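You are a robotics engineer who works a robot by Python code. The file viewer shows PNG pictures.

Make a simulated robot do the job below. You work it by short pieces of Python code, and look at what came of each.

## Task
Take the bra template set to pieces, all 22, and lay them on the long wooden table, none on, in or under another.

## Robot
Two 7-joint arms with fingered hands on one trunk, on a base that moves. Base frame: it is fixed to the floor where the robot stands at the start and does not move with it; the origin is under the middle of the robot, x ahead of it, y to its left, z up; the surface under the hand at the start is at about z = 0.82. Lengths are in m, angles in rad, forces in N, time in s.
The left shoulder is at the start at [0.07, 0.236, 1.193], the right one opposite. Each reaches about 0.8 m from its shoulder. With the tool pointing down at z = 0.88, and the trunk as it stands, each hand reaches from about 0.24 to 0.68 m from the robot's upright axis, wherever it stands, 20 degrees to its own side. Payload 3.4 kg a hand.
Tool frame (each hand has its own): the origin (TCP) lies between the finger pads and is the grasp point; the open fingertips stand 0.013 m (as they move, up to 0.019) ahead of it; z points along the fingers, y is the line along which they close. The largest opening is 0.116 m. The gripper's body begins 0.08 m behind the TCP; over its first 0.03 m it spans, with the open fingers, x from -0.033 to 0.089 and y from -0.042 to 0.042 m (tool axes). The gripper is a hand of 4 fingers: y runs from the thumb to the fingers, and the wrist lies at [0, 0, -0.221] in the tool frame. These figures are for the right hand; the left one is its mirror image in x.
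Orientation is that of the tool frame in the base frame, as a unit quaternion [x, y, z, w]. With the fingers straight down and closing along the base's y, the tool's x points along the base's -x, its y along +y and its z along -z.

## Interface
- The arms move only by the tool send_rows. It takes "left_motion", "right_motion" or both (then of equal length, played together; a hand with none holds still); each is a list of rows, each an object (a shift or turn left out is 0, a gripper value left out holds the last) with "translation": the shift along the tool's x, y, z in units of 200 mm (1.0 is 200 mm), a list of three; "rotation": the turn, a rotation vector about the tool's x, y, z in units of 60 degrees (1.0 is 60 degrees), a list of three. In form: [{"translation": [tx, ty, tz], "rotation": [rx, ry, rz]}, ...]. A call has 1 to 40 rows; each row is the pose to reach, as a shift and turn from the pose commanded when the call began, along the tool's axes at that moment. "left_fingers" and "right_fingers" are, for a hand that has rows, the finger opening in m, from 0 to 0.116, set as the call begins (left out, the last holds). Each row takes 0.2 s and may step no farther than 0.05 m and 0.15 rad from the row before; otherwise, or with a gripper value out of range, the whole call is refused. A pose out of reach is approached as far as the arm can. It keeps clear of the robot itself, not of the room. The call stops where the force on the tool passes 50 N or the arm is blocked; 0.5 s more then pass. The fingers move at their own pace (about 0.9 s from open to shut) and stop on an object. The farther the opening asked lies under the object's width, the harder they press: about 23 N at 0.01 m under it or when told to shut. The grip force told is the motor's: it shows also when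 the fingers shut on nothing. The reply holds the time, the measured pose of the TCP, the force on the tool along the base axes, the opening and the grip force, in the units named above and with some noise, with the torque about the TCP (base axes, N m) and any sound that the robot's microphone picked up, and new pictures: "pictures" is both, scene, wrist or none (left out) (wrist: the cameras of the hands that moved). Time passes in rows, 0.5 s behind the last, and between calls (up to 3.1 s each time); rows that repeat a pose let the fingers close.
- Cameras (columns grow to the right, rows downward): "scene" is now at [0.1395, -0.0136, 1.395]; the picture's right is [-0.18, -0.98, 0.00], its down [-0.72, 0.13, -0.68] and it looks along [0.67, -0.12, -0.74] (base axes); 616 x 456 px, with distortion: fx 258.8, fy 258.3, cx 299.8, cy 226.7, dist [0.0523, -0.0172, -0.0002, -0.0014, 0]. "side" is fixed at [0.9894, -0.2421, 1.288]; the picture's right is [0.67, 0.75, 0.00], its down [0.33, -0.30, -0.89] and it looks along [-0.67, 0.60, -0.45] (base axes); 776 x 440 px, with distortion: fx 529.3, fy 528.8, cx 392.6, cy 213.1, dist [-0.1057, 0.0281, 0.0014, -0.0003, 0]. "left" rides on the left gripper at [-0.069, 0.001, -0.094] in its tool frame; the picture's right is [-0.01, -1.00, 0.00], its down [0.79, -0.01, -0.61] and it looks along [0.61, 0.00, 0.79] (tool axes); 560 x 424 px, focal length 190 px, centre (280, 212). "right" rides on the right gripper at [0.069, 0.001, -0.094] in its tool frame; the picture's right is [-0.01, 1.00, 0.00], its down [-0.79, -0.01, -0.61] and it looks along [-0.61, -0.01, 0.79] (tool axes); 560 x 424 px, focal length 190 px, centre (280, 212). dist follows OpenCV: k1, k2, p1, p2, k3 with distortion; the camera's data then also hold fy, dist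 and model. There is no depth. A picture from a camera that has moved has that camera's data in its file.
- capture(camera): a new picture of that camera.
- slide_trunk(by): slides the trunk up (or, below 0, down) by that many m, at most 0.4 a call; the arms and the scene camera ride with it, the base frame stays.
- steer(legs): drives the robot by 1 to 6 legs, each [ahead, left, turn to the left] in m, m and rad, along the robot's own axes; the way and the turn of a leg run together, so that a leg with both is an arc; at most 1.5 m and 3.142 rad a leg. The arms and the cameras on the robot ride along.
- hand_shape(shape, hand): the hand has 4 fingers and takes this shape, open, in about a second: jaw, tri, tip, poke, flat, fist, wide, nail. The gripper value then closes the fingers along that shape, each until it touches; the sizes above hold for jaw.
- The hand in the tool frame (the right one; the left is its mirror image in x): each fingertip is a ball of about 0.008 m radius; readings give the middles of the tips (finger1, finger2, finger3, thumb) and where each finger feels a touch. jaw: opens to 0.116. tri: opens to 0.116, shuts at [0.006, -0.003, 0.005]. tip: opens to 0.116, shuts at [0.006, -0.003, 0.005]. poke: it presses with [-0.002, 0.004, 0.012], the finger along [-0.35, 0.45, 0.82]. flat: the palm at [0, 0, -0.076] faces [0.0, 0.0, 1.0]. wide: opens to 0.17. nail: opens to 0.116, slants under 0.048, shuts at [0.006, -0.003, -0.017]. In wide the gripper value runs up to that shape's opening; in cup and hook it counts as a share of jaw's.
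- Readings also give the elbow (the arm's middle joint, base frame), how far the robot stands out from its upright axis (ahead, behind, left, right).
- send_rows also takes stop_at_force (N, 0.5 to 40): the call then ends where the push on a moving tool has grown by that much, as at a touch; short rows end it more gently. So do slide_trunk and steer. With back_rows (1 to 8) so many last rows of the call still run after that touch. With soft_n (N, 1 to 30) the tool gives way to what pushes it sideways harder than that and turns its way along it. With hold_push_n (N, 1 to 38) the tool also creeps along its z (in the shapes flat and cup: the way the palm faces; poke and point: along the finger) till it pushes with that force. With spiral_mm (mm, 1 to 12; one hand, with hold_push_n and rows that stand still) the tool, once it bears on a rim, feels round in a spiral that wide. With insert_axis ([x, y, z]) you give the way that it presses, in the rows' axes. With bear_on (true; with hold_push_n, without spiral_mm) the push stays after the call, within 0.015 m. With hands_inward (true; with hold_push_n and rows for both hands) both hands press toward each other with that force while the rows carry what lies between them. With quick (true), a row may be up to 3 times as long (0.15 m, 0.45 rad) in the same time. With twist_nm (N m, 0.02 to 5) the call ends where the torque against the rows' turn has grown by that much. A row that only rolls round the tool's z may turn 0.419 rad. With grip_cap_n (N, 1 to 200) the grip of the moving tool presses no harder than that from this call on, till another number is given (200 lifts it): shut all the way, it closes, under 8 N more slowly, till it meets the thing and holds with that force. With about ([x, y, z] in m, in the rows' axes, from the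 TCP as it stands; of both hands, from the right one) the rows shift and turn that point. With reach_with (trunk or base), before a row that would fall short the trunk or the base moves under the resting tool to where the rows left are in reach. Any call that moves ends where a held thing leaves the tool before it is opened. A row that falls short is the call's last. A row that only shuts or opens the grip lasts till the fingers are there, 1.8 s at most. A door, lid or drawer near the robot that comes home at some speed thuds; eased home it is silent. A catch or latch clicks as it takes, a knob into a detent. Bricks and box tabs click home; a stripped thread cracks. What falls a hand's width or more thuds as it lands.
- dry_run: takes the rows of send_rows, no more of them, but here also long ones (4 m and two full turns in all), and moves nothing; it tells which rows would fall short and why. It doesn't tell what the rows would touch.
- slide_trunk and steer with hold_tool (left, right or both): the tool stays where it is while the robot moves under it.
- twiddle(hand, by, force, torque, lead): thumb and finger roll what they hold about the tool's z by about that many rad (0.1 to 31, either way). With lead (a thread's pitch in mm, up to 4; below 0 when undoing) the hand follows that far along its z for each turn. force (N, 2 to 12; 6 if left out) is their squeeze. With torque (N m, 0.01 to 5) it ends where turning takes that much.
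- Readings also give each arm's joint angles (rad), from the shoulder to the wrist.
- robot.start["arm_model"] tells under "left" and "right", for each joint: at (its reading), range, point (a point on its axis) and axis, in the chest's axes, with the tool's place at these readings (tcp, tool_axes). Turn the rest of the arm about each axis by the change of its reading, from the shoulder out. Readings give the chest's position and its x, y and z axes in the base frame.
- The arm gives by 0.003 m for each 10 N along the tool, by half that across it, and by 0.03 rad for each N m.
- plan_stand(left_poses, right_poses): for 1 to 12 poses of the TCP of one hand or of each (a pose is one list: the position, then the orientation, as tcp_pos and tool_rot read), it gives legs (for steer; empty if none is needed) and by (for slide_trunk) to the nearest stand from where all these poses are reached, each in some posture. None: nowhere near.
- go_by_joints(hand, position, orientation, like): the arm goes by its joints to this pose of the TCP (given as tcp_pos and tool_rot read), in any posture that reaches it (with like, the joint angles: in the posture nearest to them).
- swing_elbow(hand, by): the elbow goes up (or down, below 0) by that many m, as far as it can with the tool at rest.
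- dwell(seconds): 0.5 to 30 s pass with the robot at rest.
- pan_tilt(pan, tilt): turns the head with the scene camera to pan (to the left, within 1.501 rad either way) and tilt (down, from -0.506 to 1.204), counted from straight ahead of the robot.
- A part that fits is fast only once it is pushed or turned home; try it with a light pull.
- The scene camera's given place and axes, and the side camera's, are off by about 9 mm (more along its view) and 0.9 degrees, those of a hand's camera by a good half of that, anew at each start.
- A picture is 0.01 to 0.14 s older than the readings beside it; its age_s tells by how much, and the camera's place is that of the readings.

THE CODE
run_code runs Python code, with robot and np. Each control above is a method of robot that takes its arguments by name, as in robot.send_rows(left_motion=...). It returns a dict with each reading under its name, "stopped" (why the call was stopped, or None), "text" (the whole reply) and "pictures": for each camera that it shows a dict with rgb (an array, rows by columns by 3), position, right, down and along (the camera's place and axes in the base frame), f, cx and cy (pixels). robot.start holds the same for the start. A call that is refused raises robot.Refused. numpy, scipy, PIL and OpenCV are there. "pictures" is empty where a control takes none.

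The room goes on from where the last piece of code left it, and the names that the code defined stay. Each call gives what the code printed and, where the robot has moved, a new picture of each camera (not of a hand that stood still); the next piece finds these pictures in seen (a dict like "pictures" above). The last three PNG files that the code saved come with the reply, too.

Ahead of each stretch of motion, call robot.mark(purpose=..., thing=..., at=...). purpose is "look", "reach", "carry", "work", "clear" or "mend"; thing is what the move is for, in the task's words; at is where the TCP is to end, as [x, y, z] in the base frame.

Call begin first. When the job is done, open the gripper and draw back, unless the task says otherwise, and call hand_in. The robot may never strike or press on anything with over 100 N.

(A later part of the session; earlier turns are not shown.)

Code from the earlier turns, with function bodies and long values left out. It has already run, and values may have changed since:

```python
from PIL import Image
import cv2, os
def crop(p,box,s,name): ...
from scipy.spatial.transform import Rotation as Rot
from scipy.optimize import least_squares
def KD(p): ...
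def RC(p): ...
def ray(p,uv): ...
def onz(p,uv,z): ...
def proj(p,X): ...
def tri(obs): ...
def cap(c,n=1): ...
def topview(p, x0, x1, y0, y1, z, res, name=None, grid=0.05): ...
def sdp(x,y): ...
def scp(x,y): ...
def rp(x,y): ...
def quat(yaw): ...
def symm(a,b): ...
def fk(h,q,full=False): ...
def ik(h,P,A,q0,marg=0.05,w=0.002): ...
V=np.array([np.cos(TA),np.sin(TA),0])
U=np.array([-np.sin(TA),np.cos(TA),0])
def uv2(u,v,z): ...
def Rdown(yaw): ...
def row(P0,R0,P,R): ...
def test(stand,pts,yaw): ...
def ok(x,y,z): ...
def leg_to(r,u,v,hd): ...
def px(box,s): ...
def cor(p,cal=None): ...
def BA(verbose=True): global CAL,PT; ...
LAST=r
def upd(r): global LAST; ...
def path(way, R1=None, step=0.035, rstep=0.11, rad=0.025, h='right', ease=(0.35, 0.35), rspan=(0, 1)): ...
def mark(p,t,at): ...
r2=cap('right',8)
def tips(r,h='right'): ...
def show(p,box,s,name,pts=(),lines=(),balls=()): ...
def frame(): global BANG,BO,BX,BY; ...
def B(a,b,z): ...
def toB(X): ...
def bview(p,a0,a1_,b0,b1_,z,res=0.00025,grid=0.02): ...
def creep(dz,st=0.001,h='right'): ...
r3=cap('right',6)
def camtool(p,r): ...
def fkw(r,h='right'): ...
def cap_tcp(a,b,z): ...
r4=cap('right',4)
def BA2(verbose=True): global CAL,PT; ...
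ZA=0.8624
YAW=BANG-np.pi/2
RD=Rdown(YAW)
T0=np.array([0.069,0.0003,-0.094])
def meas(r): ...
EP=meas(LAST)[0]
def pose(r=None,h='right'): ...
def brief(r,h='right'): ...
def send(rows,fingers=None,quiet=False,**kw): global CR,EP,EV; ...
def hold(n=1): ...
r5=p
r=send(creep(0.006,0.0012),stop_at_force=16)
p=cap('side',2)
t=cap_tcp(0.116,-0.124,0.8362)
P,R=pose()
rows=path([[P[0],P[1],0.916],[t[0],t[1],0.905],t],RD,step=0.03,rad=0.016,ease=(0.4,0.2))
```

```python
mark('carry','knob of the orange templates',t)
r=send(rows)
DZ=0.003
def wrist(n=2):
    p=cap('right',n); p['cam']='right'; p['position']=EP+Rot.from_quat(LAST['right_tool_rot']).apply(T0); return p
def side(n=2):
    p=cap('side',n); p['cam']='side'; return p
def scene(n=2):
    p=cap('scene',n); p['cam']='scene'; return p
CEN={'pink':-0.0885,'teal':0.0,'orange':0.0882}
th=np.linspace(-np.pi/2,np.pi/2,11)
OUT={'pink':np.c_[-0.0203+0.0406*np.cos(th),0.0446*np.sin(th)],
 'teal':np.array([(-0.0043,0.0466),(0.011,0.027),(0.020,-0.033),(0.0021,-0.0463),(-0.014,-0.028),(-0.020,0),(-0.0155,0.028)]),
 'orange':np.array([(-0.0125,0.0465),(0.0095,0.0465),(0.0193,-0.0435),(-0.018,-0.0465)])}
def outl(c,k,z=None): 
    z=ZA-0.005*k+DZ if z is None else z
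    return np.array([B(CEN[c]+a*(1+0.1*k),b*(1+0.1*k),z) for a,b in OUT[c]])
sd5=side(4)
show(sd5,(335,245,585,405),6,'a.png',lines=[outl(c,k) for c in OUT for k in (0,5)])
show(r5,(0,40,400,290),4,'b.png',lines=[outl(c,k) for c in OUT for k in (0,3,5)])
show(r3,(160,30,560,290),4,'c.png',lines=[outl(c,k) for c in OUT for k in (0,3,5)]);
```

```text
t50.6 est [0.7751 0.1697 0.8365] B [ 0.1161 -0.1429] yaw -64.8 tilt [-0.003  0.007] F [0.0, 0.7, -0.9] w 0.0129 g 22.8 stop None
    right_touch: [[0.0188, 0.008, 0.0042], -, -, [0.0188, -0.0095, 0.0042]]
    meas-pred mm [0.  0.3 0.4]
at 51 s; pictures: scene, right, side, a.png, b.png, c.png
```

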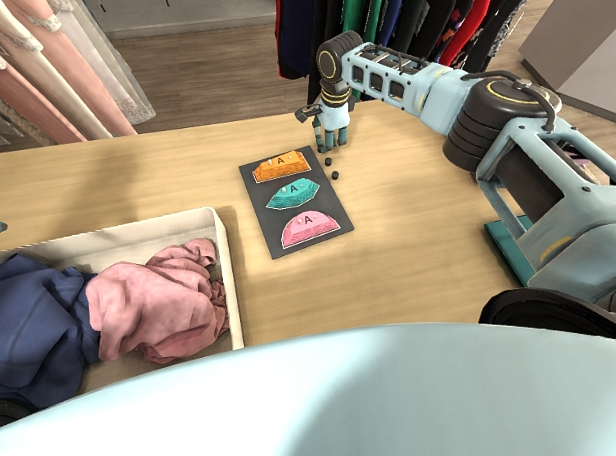

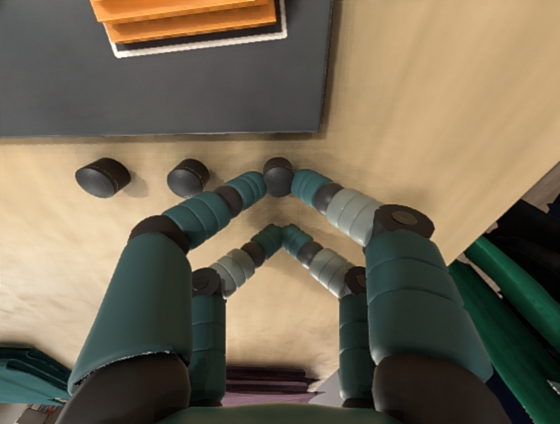

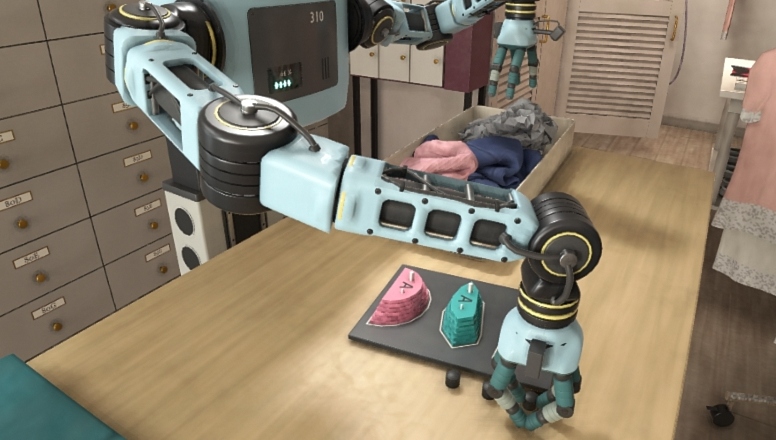

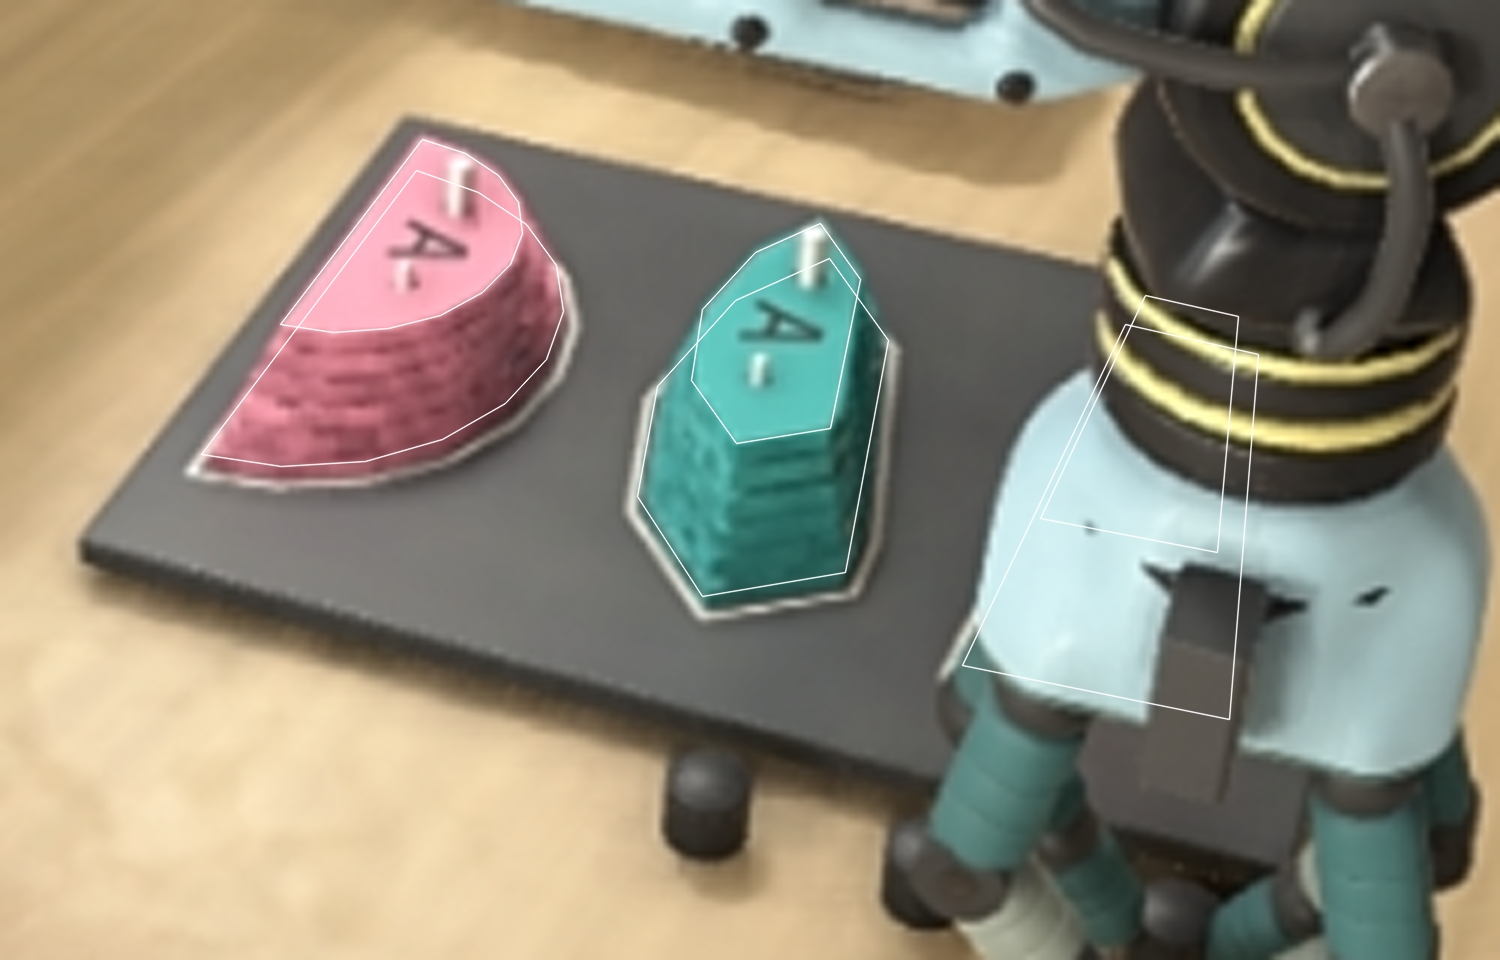

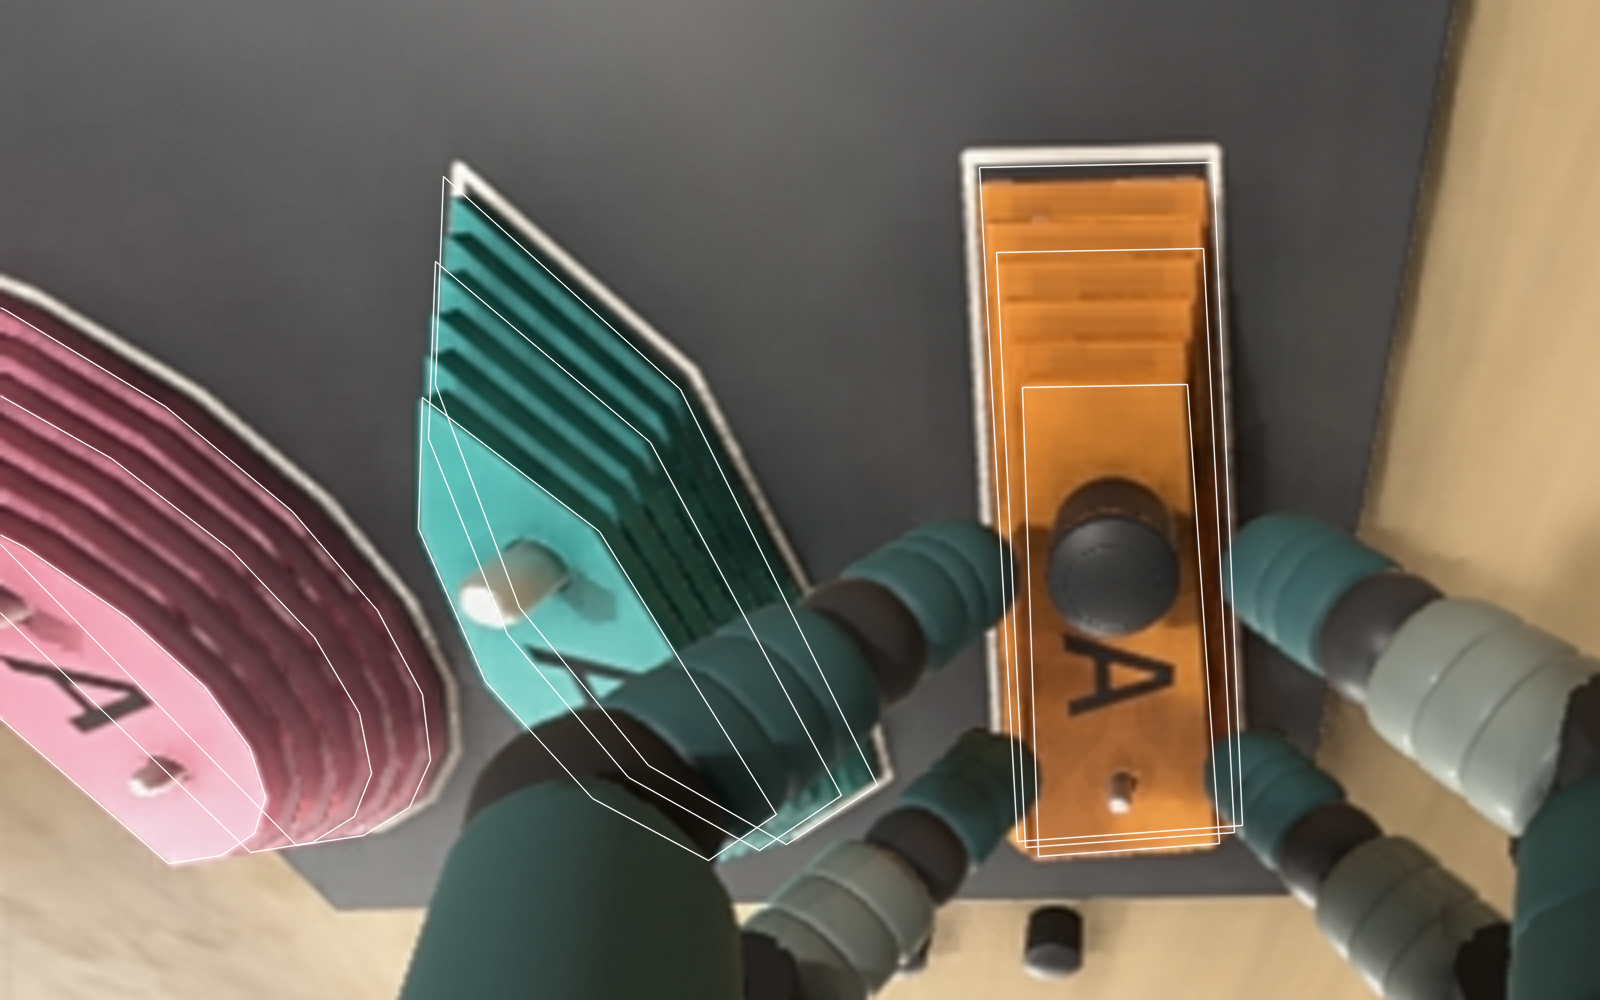

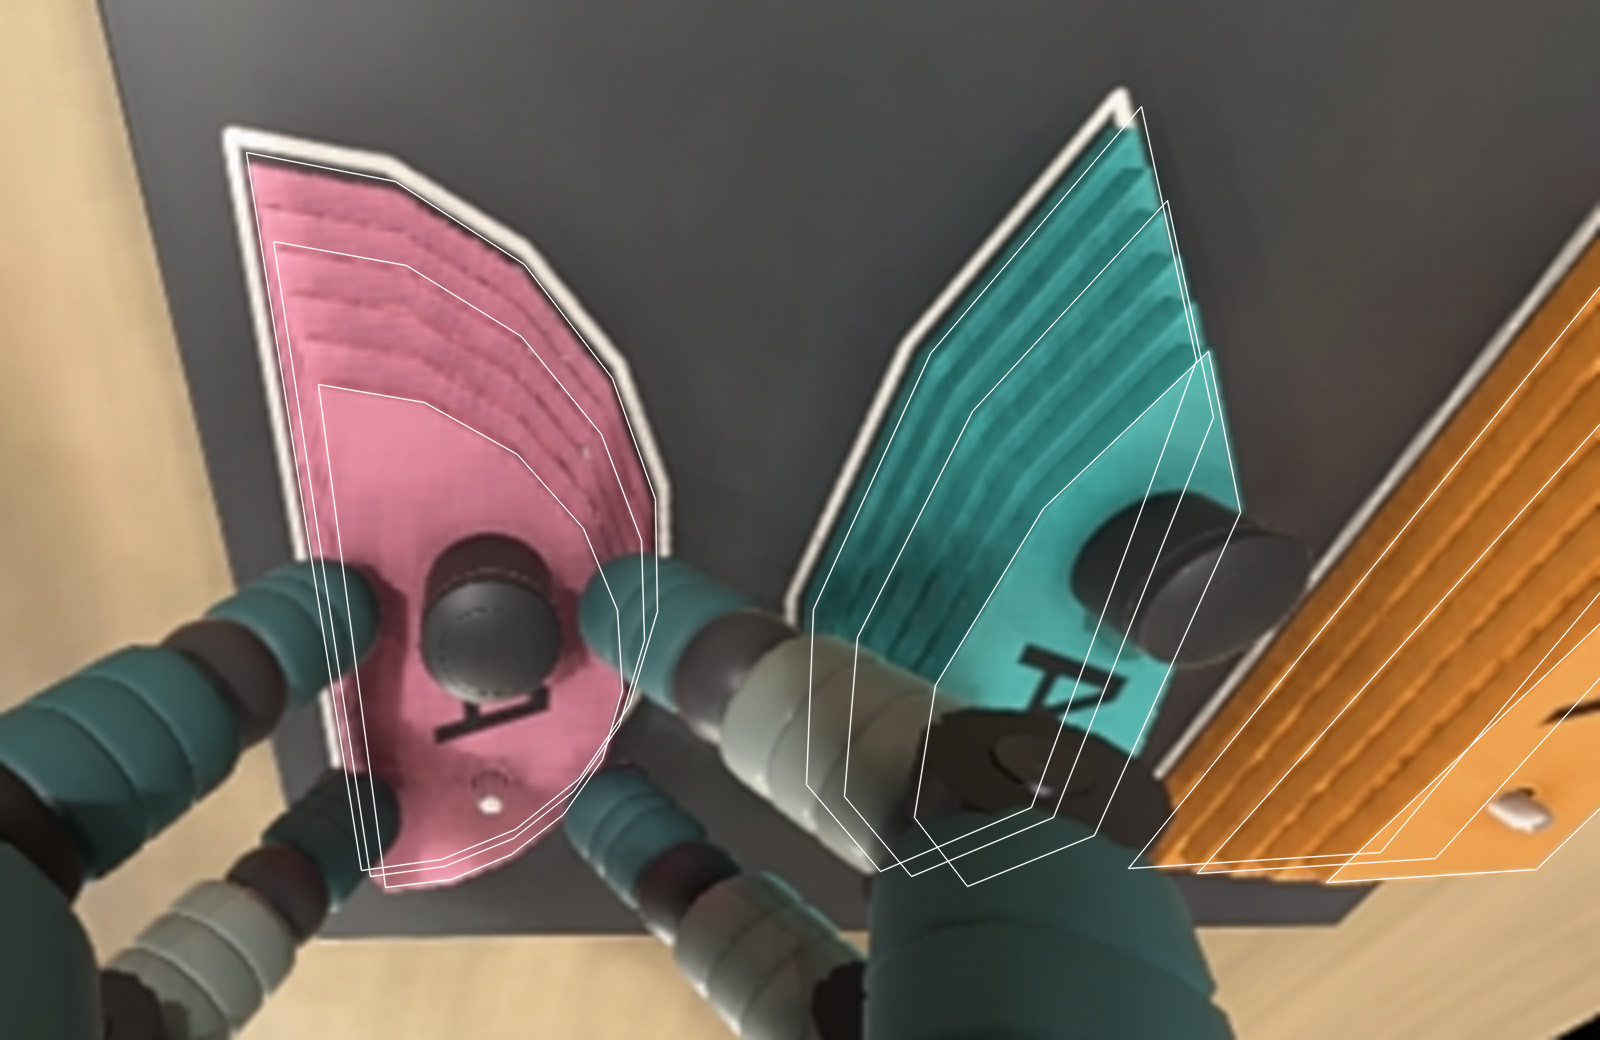

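```python
SC=0.092; LET='ABCDEF'; AOFF={'pink':0.0002,'teal':-0.0007,'orange':-0.0007}
def outl(c,k,z=None): 
    z=ZA-0.005*k+DZ if z is None else z
    return np.array([B(CEN[c]+a*(1+SC*k),b*(1+SC*k),z) for a,b in OUT[c]])
def span(poly,b):
    xs=[]
    for p,q in zip(poly,np.roll(poly,-1,0)):
        if (p[1]-b)*(q[1]-b)<0: xs.append(p[0]+(q[0]-p[0])*(b-p[1])/(q[1]-p[1]))
    return min(xs),max(xs)
def gpose(c,k):
    poly=OUT[c]*(1+SC*k); best=None
    for d in np.radians(np.arange(-8,8.1,0.25)):
        q=poly@np.array([[np.cos(d),-np.sin(d)],[np.sin(d),np.cos(d)]])   # outline in axes turned by d
        s1,s2=span(q,0.019),span(q,-0.019); e=abs(np.mean(s1)-np.mean(s2))
        if best is None or e<best[0]: best=(e,d,np.mean([s1,s2]),s1[1]-s1[0],s2[1]-s2[0])
    e,d,m,w1,w2=best
    return B(CEN[c]+AOFF[c]+m*np.cos(d),m*np.sin(d),ZA-0.005*k+ZG),d,m,w1,w2
ZG=0.012
def flow(way,R1=None,v0=0.004,v1=0.002,vmax=0.04,k0=0.35,k1=0.45,rad=0.018,rs=(0.04,0.025)):
    P0,R0=pose(); R1=R0 if R1 is None else R1
    W=[P0]+[np.array(w,float) for w in way]; D=[W[0]]
    for i in range(1,len(W)-1):
        a,b,c=W[i-1:i+2]; la,lc=np.linalg.norm(b-a),np.linalg.norm(c-b)
        lim=lambda l,vert: min(rad if vert else 0.05,l*0.5)
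        ra=lim(la,np.linalg.norm((b-a)[:2])<1e-3); rc=lim(lc,np.linalg.norm((c-b)[:2])<1e-3)
        s=b+(a-b)/max(la,1e-9)*ra; e=b+(c-b)/max(lc,1e-9)*rc
        D+=[(1-t)**2*s+2*t*(1-t)*b+t*t*e for t in np.linspace(0,1,12)]
    D=np.array(D+[W[-1]]); L=np.r_[0,np.cumsum(np.linalg.norm(np.diff(D,axis=0),axis=1)+1e-9)]
    s=np.linspace(0,L[-1],600); v=np.minimum(vmax,np.minimum(v0+k0*s,v1+k1*(L[-1]-s)))
    T=np.r_[0,np.cumsum(np.diff(s)/((v[1:]+v[:-1])/2))]; n=int(np.ceil(T[-1])); ss=np.interp(np.arange(1,n+1)*T[-1]/n,T,s)
    rv=(R0.inv()*R1).as_rotvec(); f=np.clip((ss-rs[0])/max(L[-1]-rs[0]-rs[1],1e-6),0,1); f=f*f*(3-2*f); f[-1]=1
    return [row(P0,R0,[np.interp(x,L,D[:,j]) for j in range(3)],R0*Rot.from_rotvec(rv*t)) for x,t in zip(ss,f)]
def name(c,k): return '%s bra template %s'%(c,LET[k])
def reach(c,k,zc=0.908):
    t,d,m,w1,w2=gpose(c,k); P,R=pose(); mark('reach',name(c,k),t)
    rows=flow([[P[0],P[1],zc-0.008],[t[0],t[1],zc+0.004],t],Rdown(YAW+d),v0=0.008,k0=0.5,v1=0.003,rs=(0.02,0.025))
    dr=robot.dry_run(right_motion=rows)['text']; assert 'short' not in dr,dr
    print('reach',c,k,'widths %.4f %.4f'%(w1,w2),'turn %.1f'%np.degrees(d),len(rows),'rows')
    return send(rows,max(w1,w2)-0.008+OPX)
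OPX=0.001
for c in OUT:
    for k in (0,5): print(c,k,gpose(c,k))
P,R=pose(); mark('clear','knob of the orange templates',P)
r=send(hold(1),0.026)
r=reach('orange',0); print(r['right_fingertips'])
w=wrist(3); show(w,(200,90,370,280),5,'a.png',lines=[outl('orange',0)]); show(side(3),(470,250,600,390),7,'b.png');
```

```text
pink 0 (array([0.5273, 0.2106, 0.8744]), np.float64(0.0), np.float64(-0.002203643600871911), np.float64(0.03619271279825617), np.float64(0.03619271279825617))
pink 5 (array([0.528 , 0.211 , 0.8494]), np.float64(0.0), np.float64(-0.0013697057989500785), np.float64(0.056536588402099824), np.float64(0.056536588402099824))
teal 0 (array([0.6078, 0.2486, 0.8744]), np.float64(0.09599310885968812), np.float64(-0.0007823801356450603), np.float64(0.02934686515532868), np.float64(0.033400011316477615))
teal 5 (array([0.6068, 0.248 , 0.8494]), np.float64(0.10035643198967395), np.float64(-0.0019715134483994177), np.float64(0.04561459397286449), np.float64(0.049293523959681826))
orange 0 (array([0.6879, 0.2865, 0.8744]), np.float64(0.026179938779914945), np.float64(-0.00037599238352073114), np.float64(0.026615201527976265), np.float64(0.0329963846488813))
orange 5 (array([0.6877, 0.2864, 0.8494]), np.float64(0.026179938779914945), np.float64(-0.0005489488799402652), np.float64(0.0403258663486535), np.float64(0.046707049469558545))
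t51.6 est [0.775  0.1697 0.8365] B [ 0.116  -0.1428] yaw -64.8 tilt [-0.003  0.007] F [0.2, -0.3, -0.4] w 0.0256 g 0.1 stop None
    right_mean force: [0.17, -0.05, 0.37]
    meas-pred mm [-0.2  0.1  0.1]
reach orange 0 widths 0.0266 0.0330 turn 1.5 11 rows
t55.0 est [0.6878 0.2865 0.8742] B [0.087  0.0001] yaw -63.3 tilt [-0.001  0.01 ] F [-0.5, -0.6, -0.3] w 0.0256 g 0.1 stop None
    meas-pred mm [-0.2  0.1 -0.3]
[[0.0189, 0.0204, 0.0051], [-0.0183, 0.0197, 0.0038], [-0.0191, -0.0216, 0.0039], [0.0179, -0.0208, 0.005]]
at 55 s; pictures: scene, right, side, a.png, b.png
```

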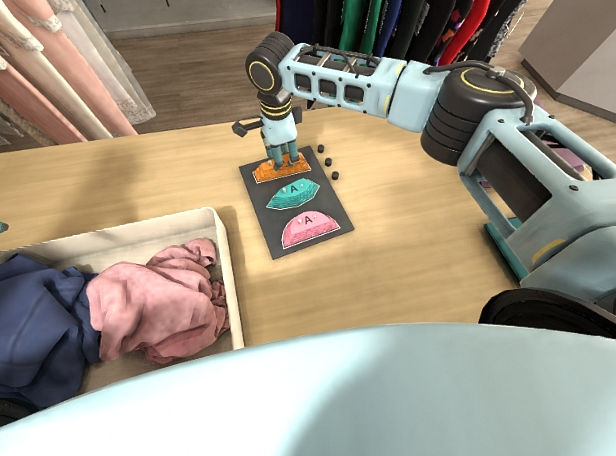

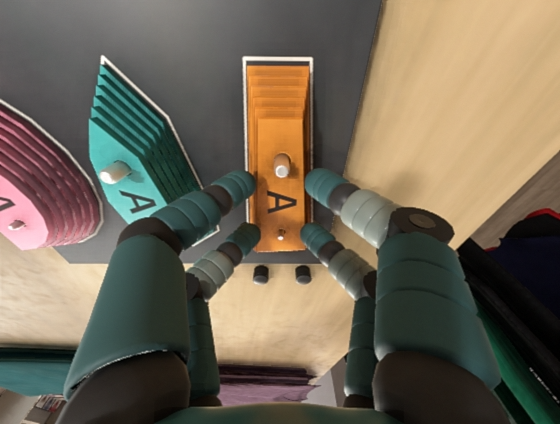

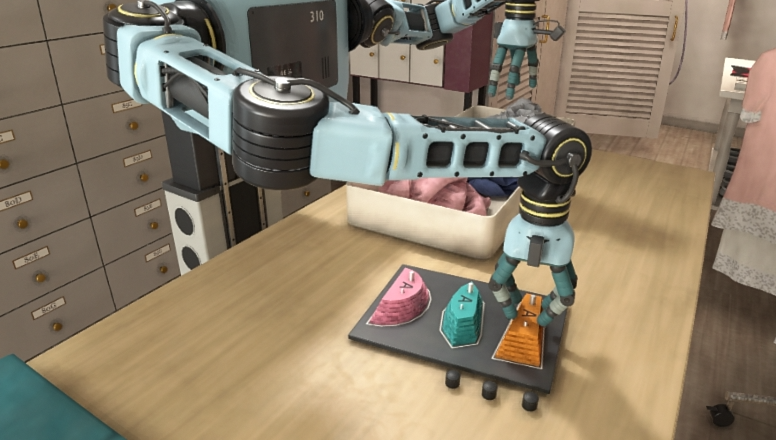

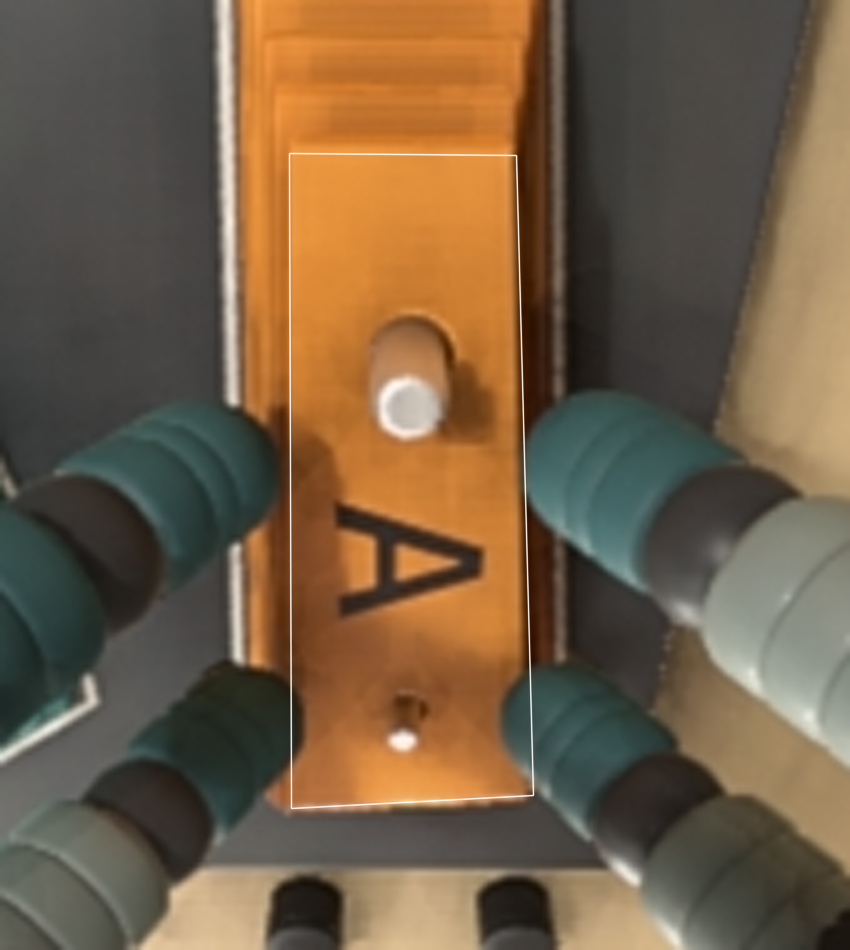

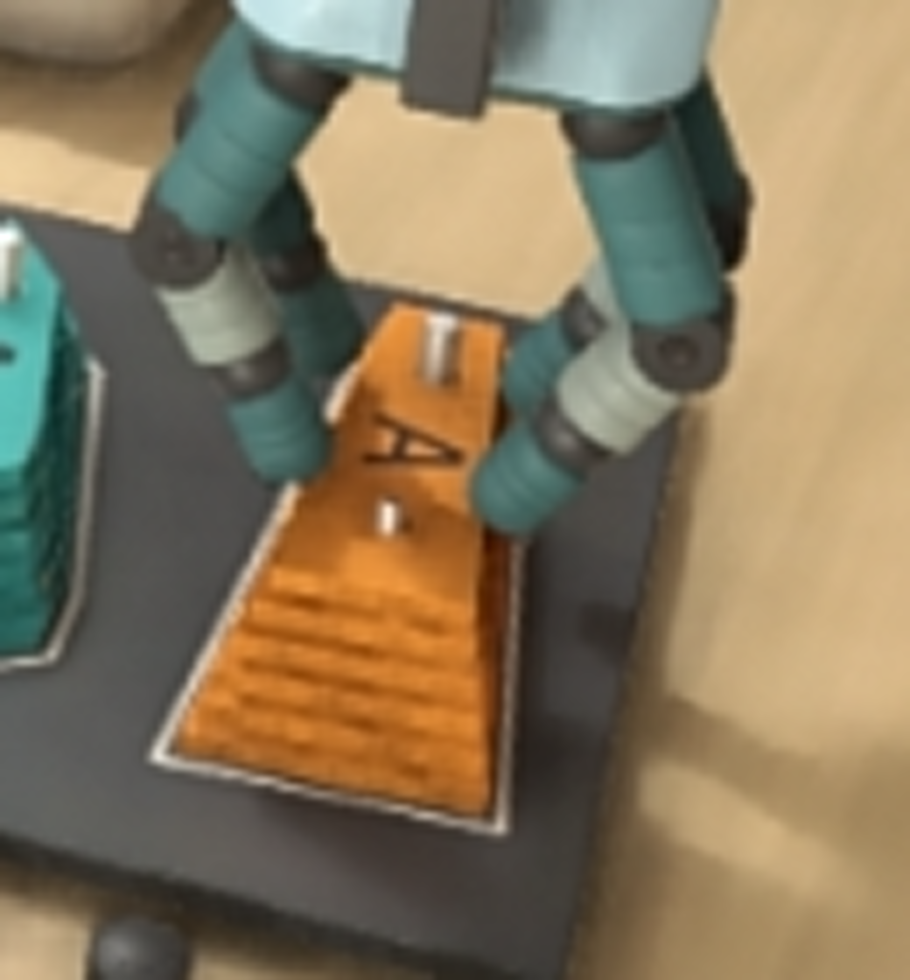

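```python
def grip(c,k,force=11,dz=0,da=0):
    t,d,m,w1,w2=gpose(c,k); P,R=pose(); t=t+[0,0,dz]+da*BX
    r=send([row(P,R,t,R)],0.0,grip_cap_n=force); print('   expect touch y +-%.4f +-%.4f'%(w1/2,w2/2),r['right_fingertips'])
    return r
r=grip('orange',0)
w=wrist(3); show(w,(200,90,370,280),5,'a.png',lines=[outl('orange',0)]); show(side(3),(470,250,600,390),7,'b.png');
```

```text
t57.1 est [0.6883 0.2862 0.8745] B [ 0.0874 -0.0004] yaw -63.5 tilt [-0.001  0.01 ] F [2.2, -1.4, 0.1] w 0.0042 g 10.1 stop None
    right_touch: [[0.0232, 0.0014, 0.0029], -, -, -]
    meas-pred mm [ 1.1 -0.6  0.3]
   expect touch y +-0.0133 +-0.0165 [[0.0193, 0.0047, 0.0026], [-0.0194, 0.006, 0.0032], [-0.0197, -0.0057, 0.0012], [0.0178, -0.0033, 0.0031]]
at 57 s; pictures: scene, right, side, a.png, b.png
```

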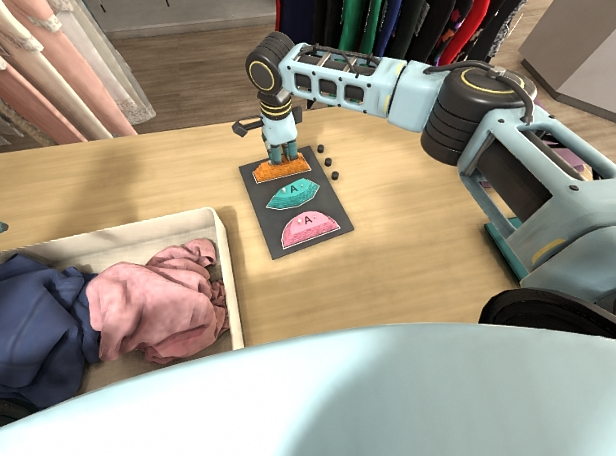

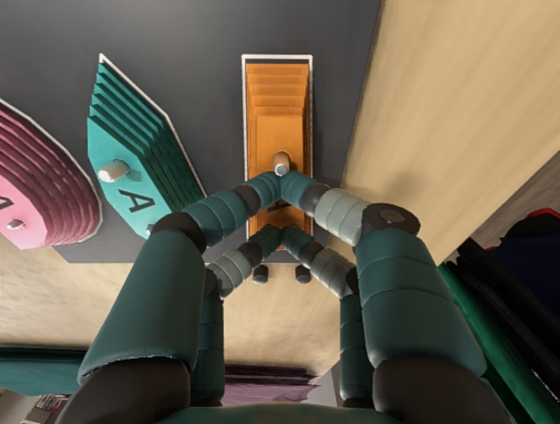

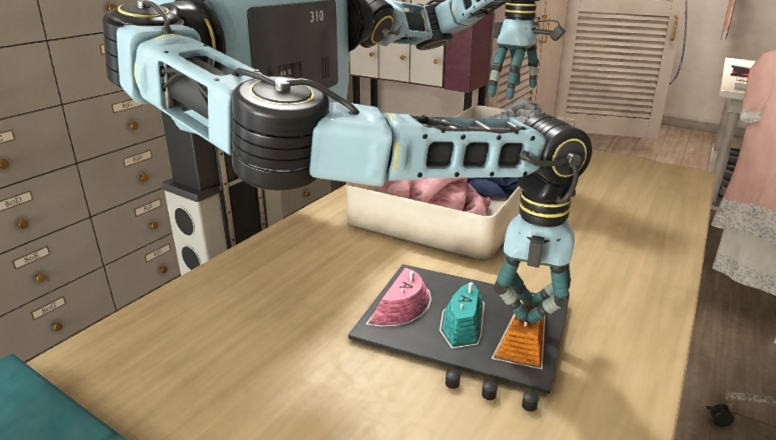

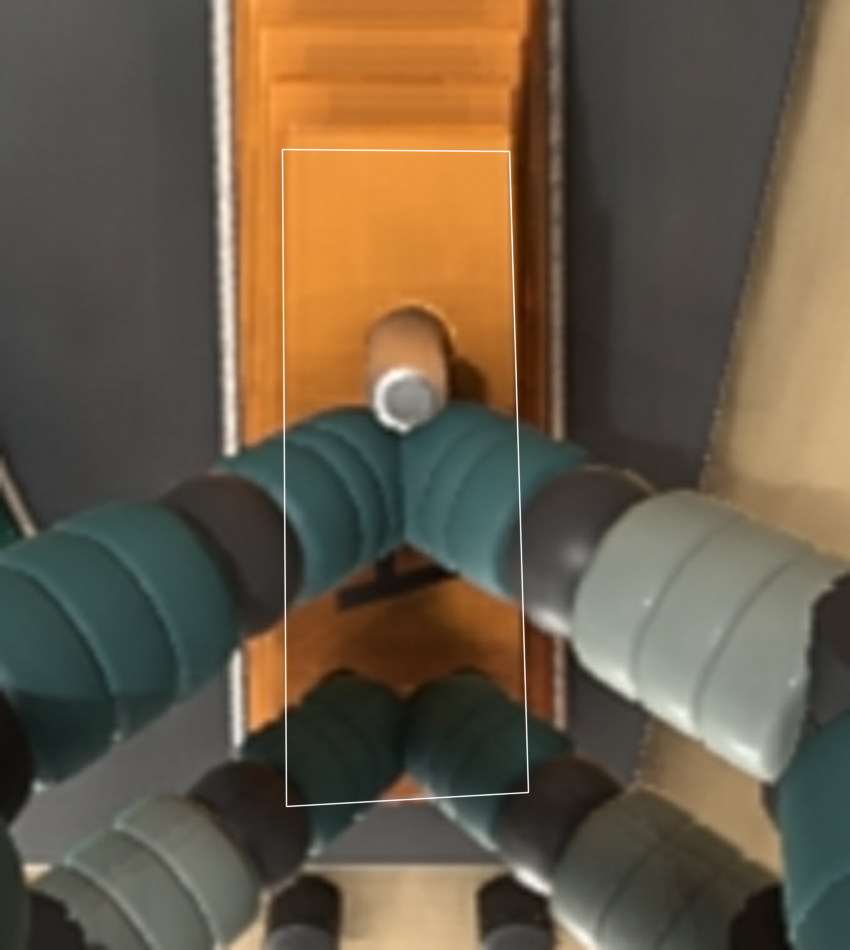

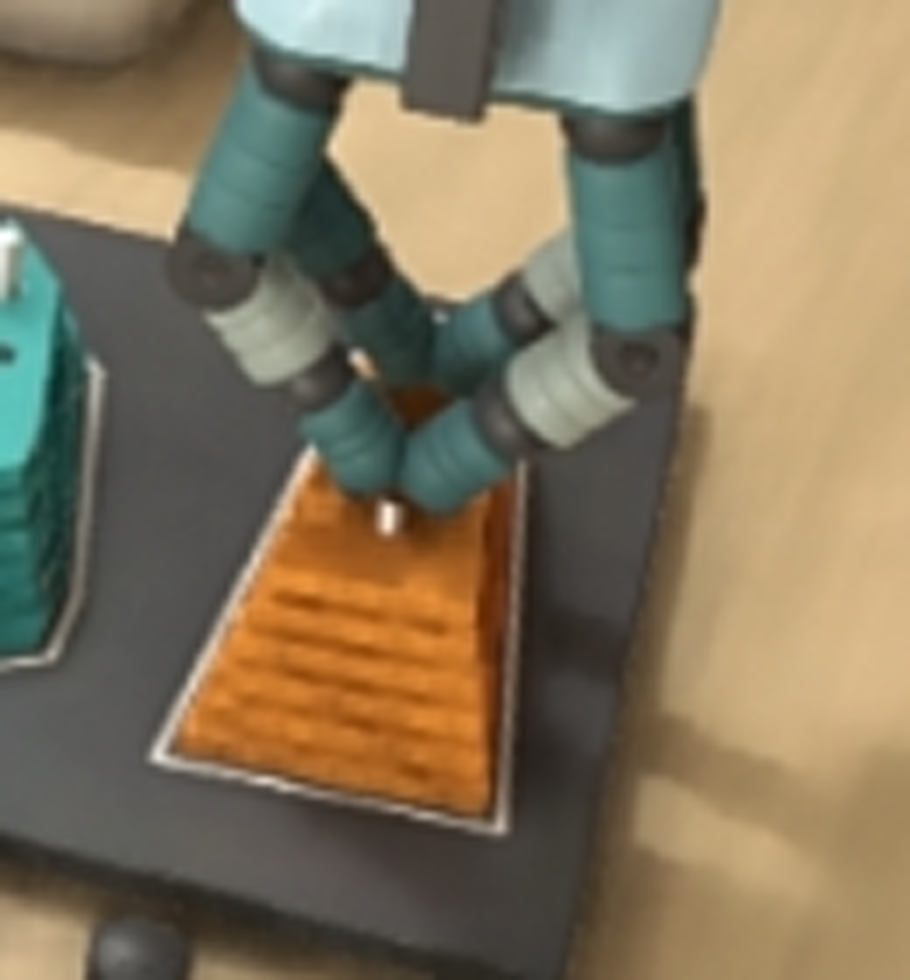

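```python
from scipy.ndimage import map_coordinates
ZB=0.8354
OL={'pink':np.c_[-0.1213+0.0662*np.cos(th),-0.0003+0.0688*np.sin(th)],
 'teal':np.array([(-0.0061,0.0709),(0.0185,0.041),(0.032,-0.050),(0.0041,-0.0713),(-0.022,-0.043),(-0.031,-0.001),(-0.024,0.0422)]),
 'orange':np.array([(0.0689,0.0712),(0.104,0.0712),(0.119,-0.066),(0.0578,-0.0715)])}
BRD=np.array([(-0.1346,-0.0995),(0.1346,-0.0995),(0.1346,0.0995),(-0.1346,0.0995)])
def samples():
    S_=[]
    for nm,poly in list(OL.items())+[('board',BRD)]:
        for i,(p,q) in enumerate(zip(poly,np.roll(poly,-1,0))):
            L=np.linalg.norm(q-p); n=max(2,int(L/0.004))
            for t in np.linspace(0.003/L,1-0.003/L,n): S_.append((nm,i,p+(q-p)*t,(q-p)/L))
    return S_
def moved(q,x):
    q=dict(q); q['position']=q['position']+x[:3]; R=Rot.from_rotvec(x[3:]).apply(RC(q)); q['right'],q['down'],q['along']=R; return q
def track(p,out=None,verbose=False,rng=(6,3,2)):
    q0=cor(p); im=p['rgb'].astype(float); mn=im.min(2); sat=im.max(2)-mn; red=im[...,0]
    SS=samples(); X=np.array([B(*s[2],ZB) for s in SS]); X2=np.array([B(*(s[2]+0.001*s[3]),ZB) for s in SS]); isb=np.array([s[0]=='board' for s in SS])
    x=np.zeros(6)
    for rg in rng:
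        q=moved(q0,x); uv=proj(q,X); tg=proj(q,X2)-uv; tg/=np.linalg.norm(tg,axis=1,keepdims=True); nr=np.c_[-tg[:,1],tg[:,0]]
        Xo=np.array([B(*(s[2]+0.001*np.array([s[3][1],-s[3][0]])),ZB) for s in SS]); nr*=np.sign(((proj(q,Xo)-uv)*nr).sum(1))[:,None]
        ts=np.arange(-rg-5,rg+5.01,0.25); I=[];O=[]
        for i in range(len(SS)):
            if not(8<uv[i,0]<im.shape[1]-8 and 8<uv[i,1]<im.shape[0]-8): continue
            c=uv[i]+ts[:,None]*nr[i]; g=lambda A:map_coordinates(A,[c[:,1],c[:,0]],order=1,mode='nearest')
            m,s,rd=g(mn),g(sat),g(red); ins=np.abs(ts)<=rg
            if isb[i]:
                if (X[i]-q['position'])@(Xo[i]-X[i])<0: continue     # side face in view
                gr=np.gradient(rd); j=np.argmax(np.where(ins,gr,-1e9)); a,b=j-12,j+12
                if rd[b]-rd[a]<50 or s[a]>18 or rd[b]<130 or not 25<s[b]<110: continue
                wv=np.clip(gr[j-8:j+9],0,None)**2; O.append(c[j-8:j+9].T@wv/wv.sum()); I.append(i)
            else:
                j=np.argmax(np.where(ins,m,-1)); lo=max(m[j-16:j].min(),m[j:j+17].min())
                if m[j]<130 or s[j]>45 or m[j]-lo<55: continue
                hf=(m[j]+lo)/2; a=j;b=j
                while m[a-1]>hf:a-=1
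                while m[b+1]>hf:b+=1
                wv=m[a:b+1]-hf+1; O.append(c[a:b+1].T@wv/wv.sum()); I.append(i)
        I=np.array(I);O=np.array(O)
        def f(x): return np.r_[((proj(moved(q0,x),X[I])-O)*nr[I]).sum(1)/0.5,x[:3]/0.005,x[3:]/np.array([0.002,0.002,0.01])*2]
        s_=least_squares(f,x,x_scale=0.001,loss='cauchy'); x=s_.x
    e=s_.fun[:len(I)]*0.5
    if verbose:
        print('n',len(I),'med %.2f'%np.median(np.abs(e)),'dpos mm',(x[:3]*1000).round(2),'drot',x[3:].round(4))
    q=moved(q0,x)
    if out:
        v=cv2.resize(p['rgb'],None,fx=3,fy=3,interpolation=cv2.INTER_CUBIC)
        for o,ee in zip(O,e): cv2.circle(v,tuple(np.round((o+.5)*3-.5).astype(int)),2,(255,0,0) if abs(ee)>0.7 else (0,0,255),-1)
        Image.fromarray(v[:900]).save(out)
    return q,x,[(SS[i][0],SS[i][1],ee) for i,ee in zip(I,e)]
w6=w
for nm,p in (('r2',r2),('r3',r3),('r4',r4),('r5',r5),('w',w6)):
    q,x,e=track(p,'a.png' if nm=='w' else 'b.png' if nm=='r3' else None,True); print(nm,toB(q['position']))
    d={}
    for a,b,c in e: d.setdefault((a,b),[]).append(c)
    print('    ',{k[0][0]+str(k[1]):round(float(np.median(v)),1) for k,v in d.items()})
print(toB(EP))
```

```text
n 252 med 0.13 dpos mm [ 0.92  0.47 -0.37] drot [-0.002  -0.0001 -0.0018]
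r2 [-0.0851  0.0778  1.0121]
     {'p3': -0.3, 'p4': -0.2, 'p5': -0.2, 'p6': -0.2, 'p7': -0.2, 'p8': -0.2, 'p9': -0.3, 'p10': -0.1, 't0': 0.6, 't3': 2.0, 't5': 0.3, 't6': -0.2, 'o0': -0.5, 'o3': 0.1, 'b0': 0.1, 'b1': -0.2, 'b2': 0.0, 'b3': -0.1}
n 151 med 0.09 dpos mm [ 0.54  0.53 -0.13] drot [-0.0037 -0.0018 -0.001 ]
r3 [-0.0886  0.0662  0.9623]
     {'p3': -0.8, 'p5': -0.2, 'p6': -0.2, 'p7': -0.1, 'p8': 0.0, 'p9': -0.0, 'p10': -0.0, 't0': 0.0, 't3': 2.0, 't4': 0.7, 't5': 0.3, 't6': -0.3, 'o3': 0.0, 'b0': 0.0, 'b1': -0.2, 'b3': -0.0}
n 37 med 0.46 dpos mm [-0.08  0.51 -0.02] drot [0.     0.0002 0.0034]
r4 [ 0.0215 -0.0768  0.9265]
     {'t2': 0.2, 't3': -0.2, 'o2': 0.2, 'o3': 0.8, 'b0': -0.0, 'b1': -0.1}
n 135 med 0.16 dpos mm [1.98 0.74 0.43] drot [-0.0006  0.0031 -0.0027]
r5 [0.0908 0.0742 0.9708]
     {'p0': -0.6, 'p1': -0.6, 'p3': -0.3, 'p4': -0.2, 'p5': 0.1, 'p6': 0.0, 'p7': -0.0, 't0': 0.2, 't1': 0.6, 't2': 1.1, 't6': -0.1, 'o0': -0.8, 'o1': 1.2, 'o3': 0.2, 'b0': 0.0, 'b1': -2.6, 'b2': -0.1, 'b3': 0.3}
n 94 med 0.09 dpos mm [1.61 0.09 0.76] drot [-0.0002  0.0003 -0.0026]
w [0.0878 0.0644 0.9666]
     {'p0': -0.8, 'p1': -0.7, 'p3': -0.1, 'p4': 0.0, 'p5': 0.3, 'p6': 0.2, 'p7': 0.0, 't0': 0.4, 't1': 0.3, 't6': 0.5, 'o0': -0.0, 'o1': 1.8, 'o3': 0.1, 'b0': -0.0, 'b1': -2.4, 'b3': 0.3}
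[ 0.0874 -0.0004  0.8745]
at 57 s; pictures: b.png, a.png
```

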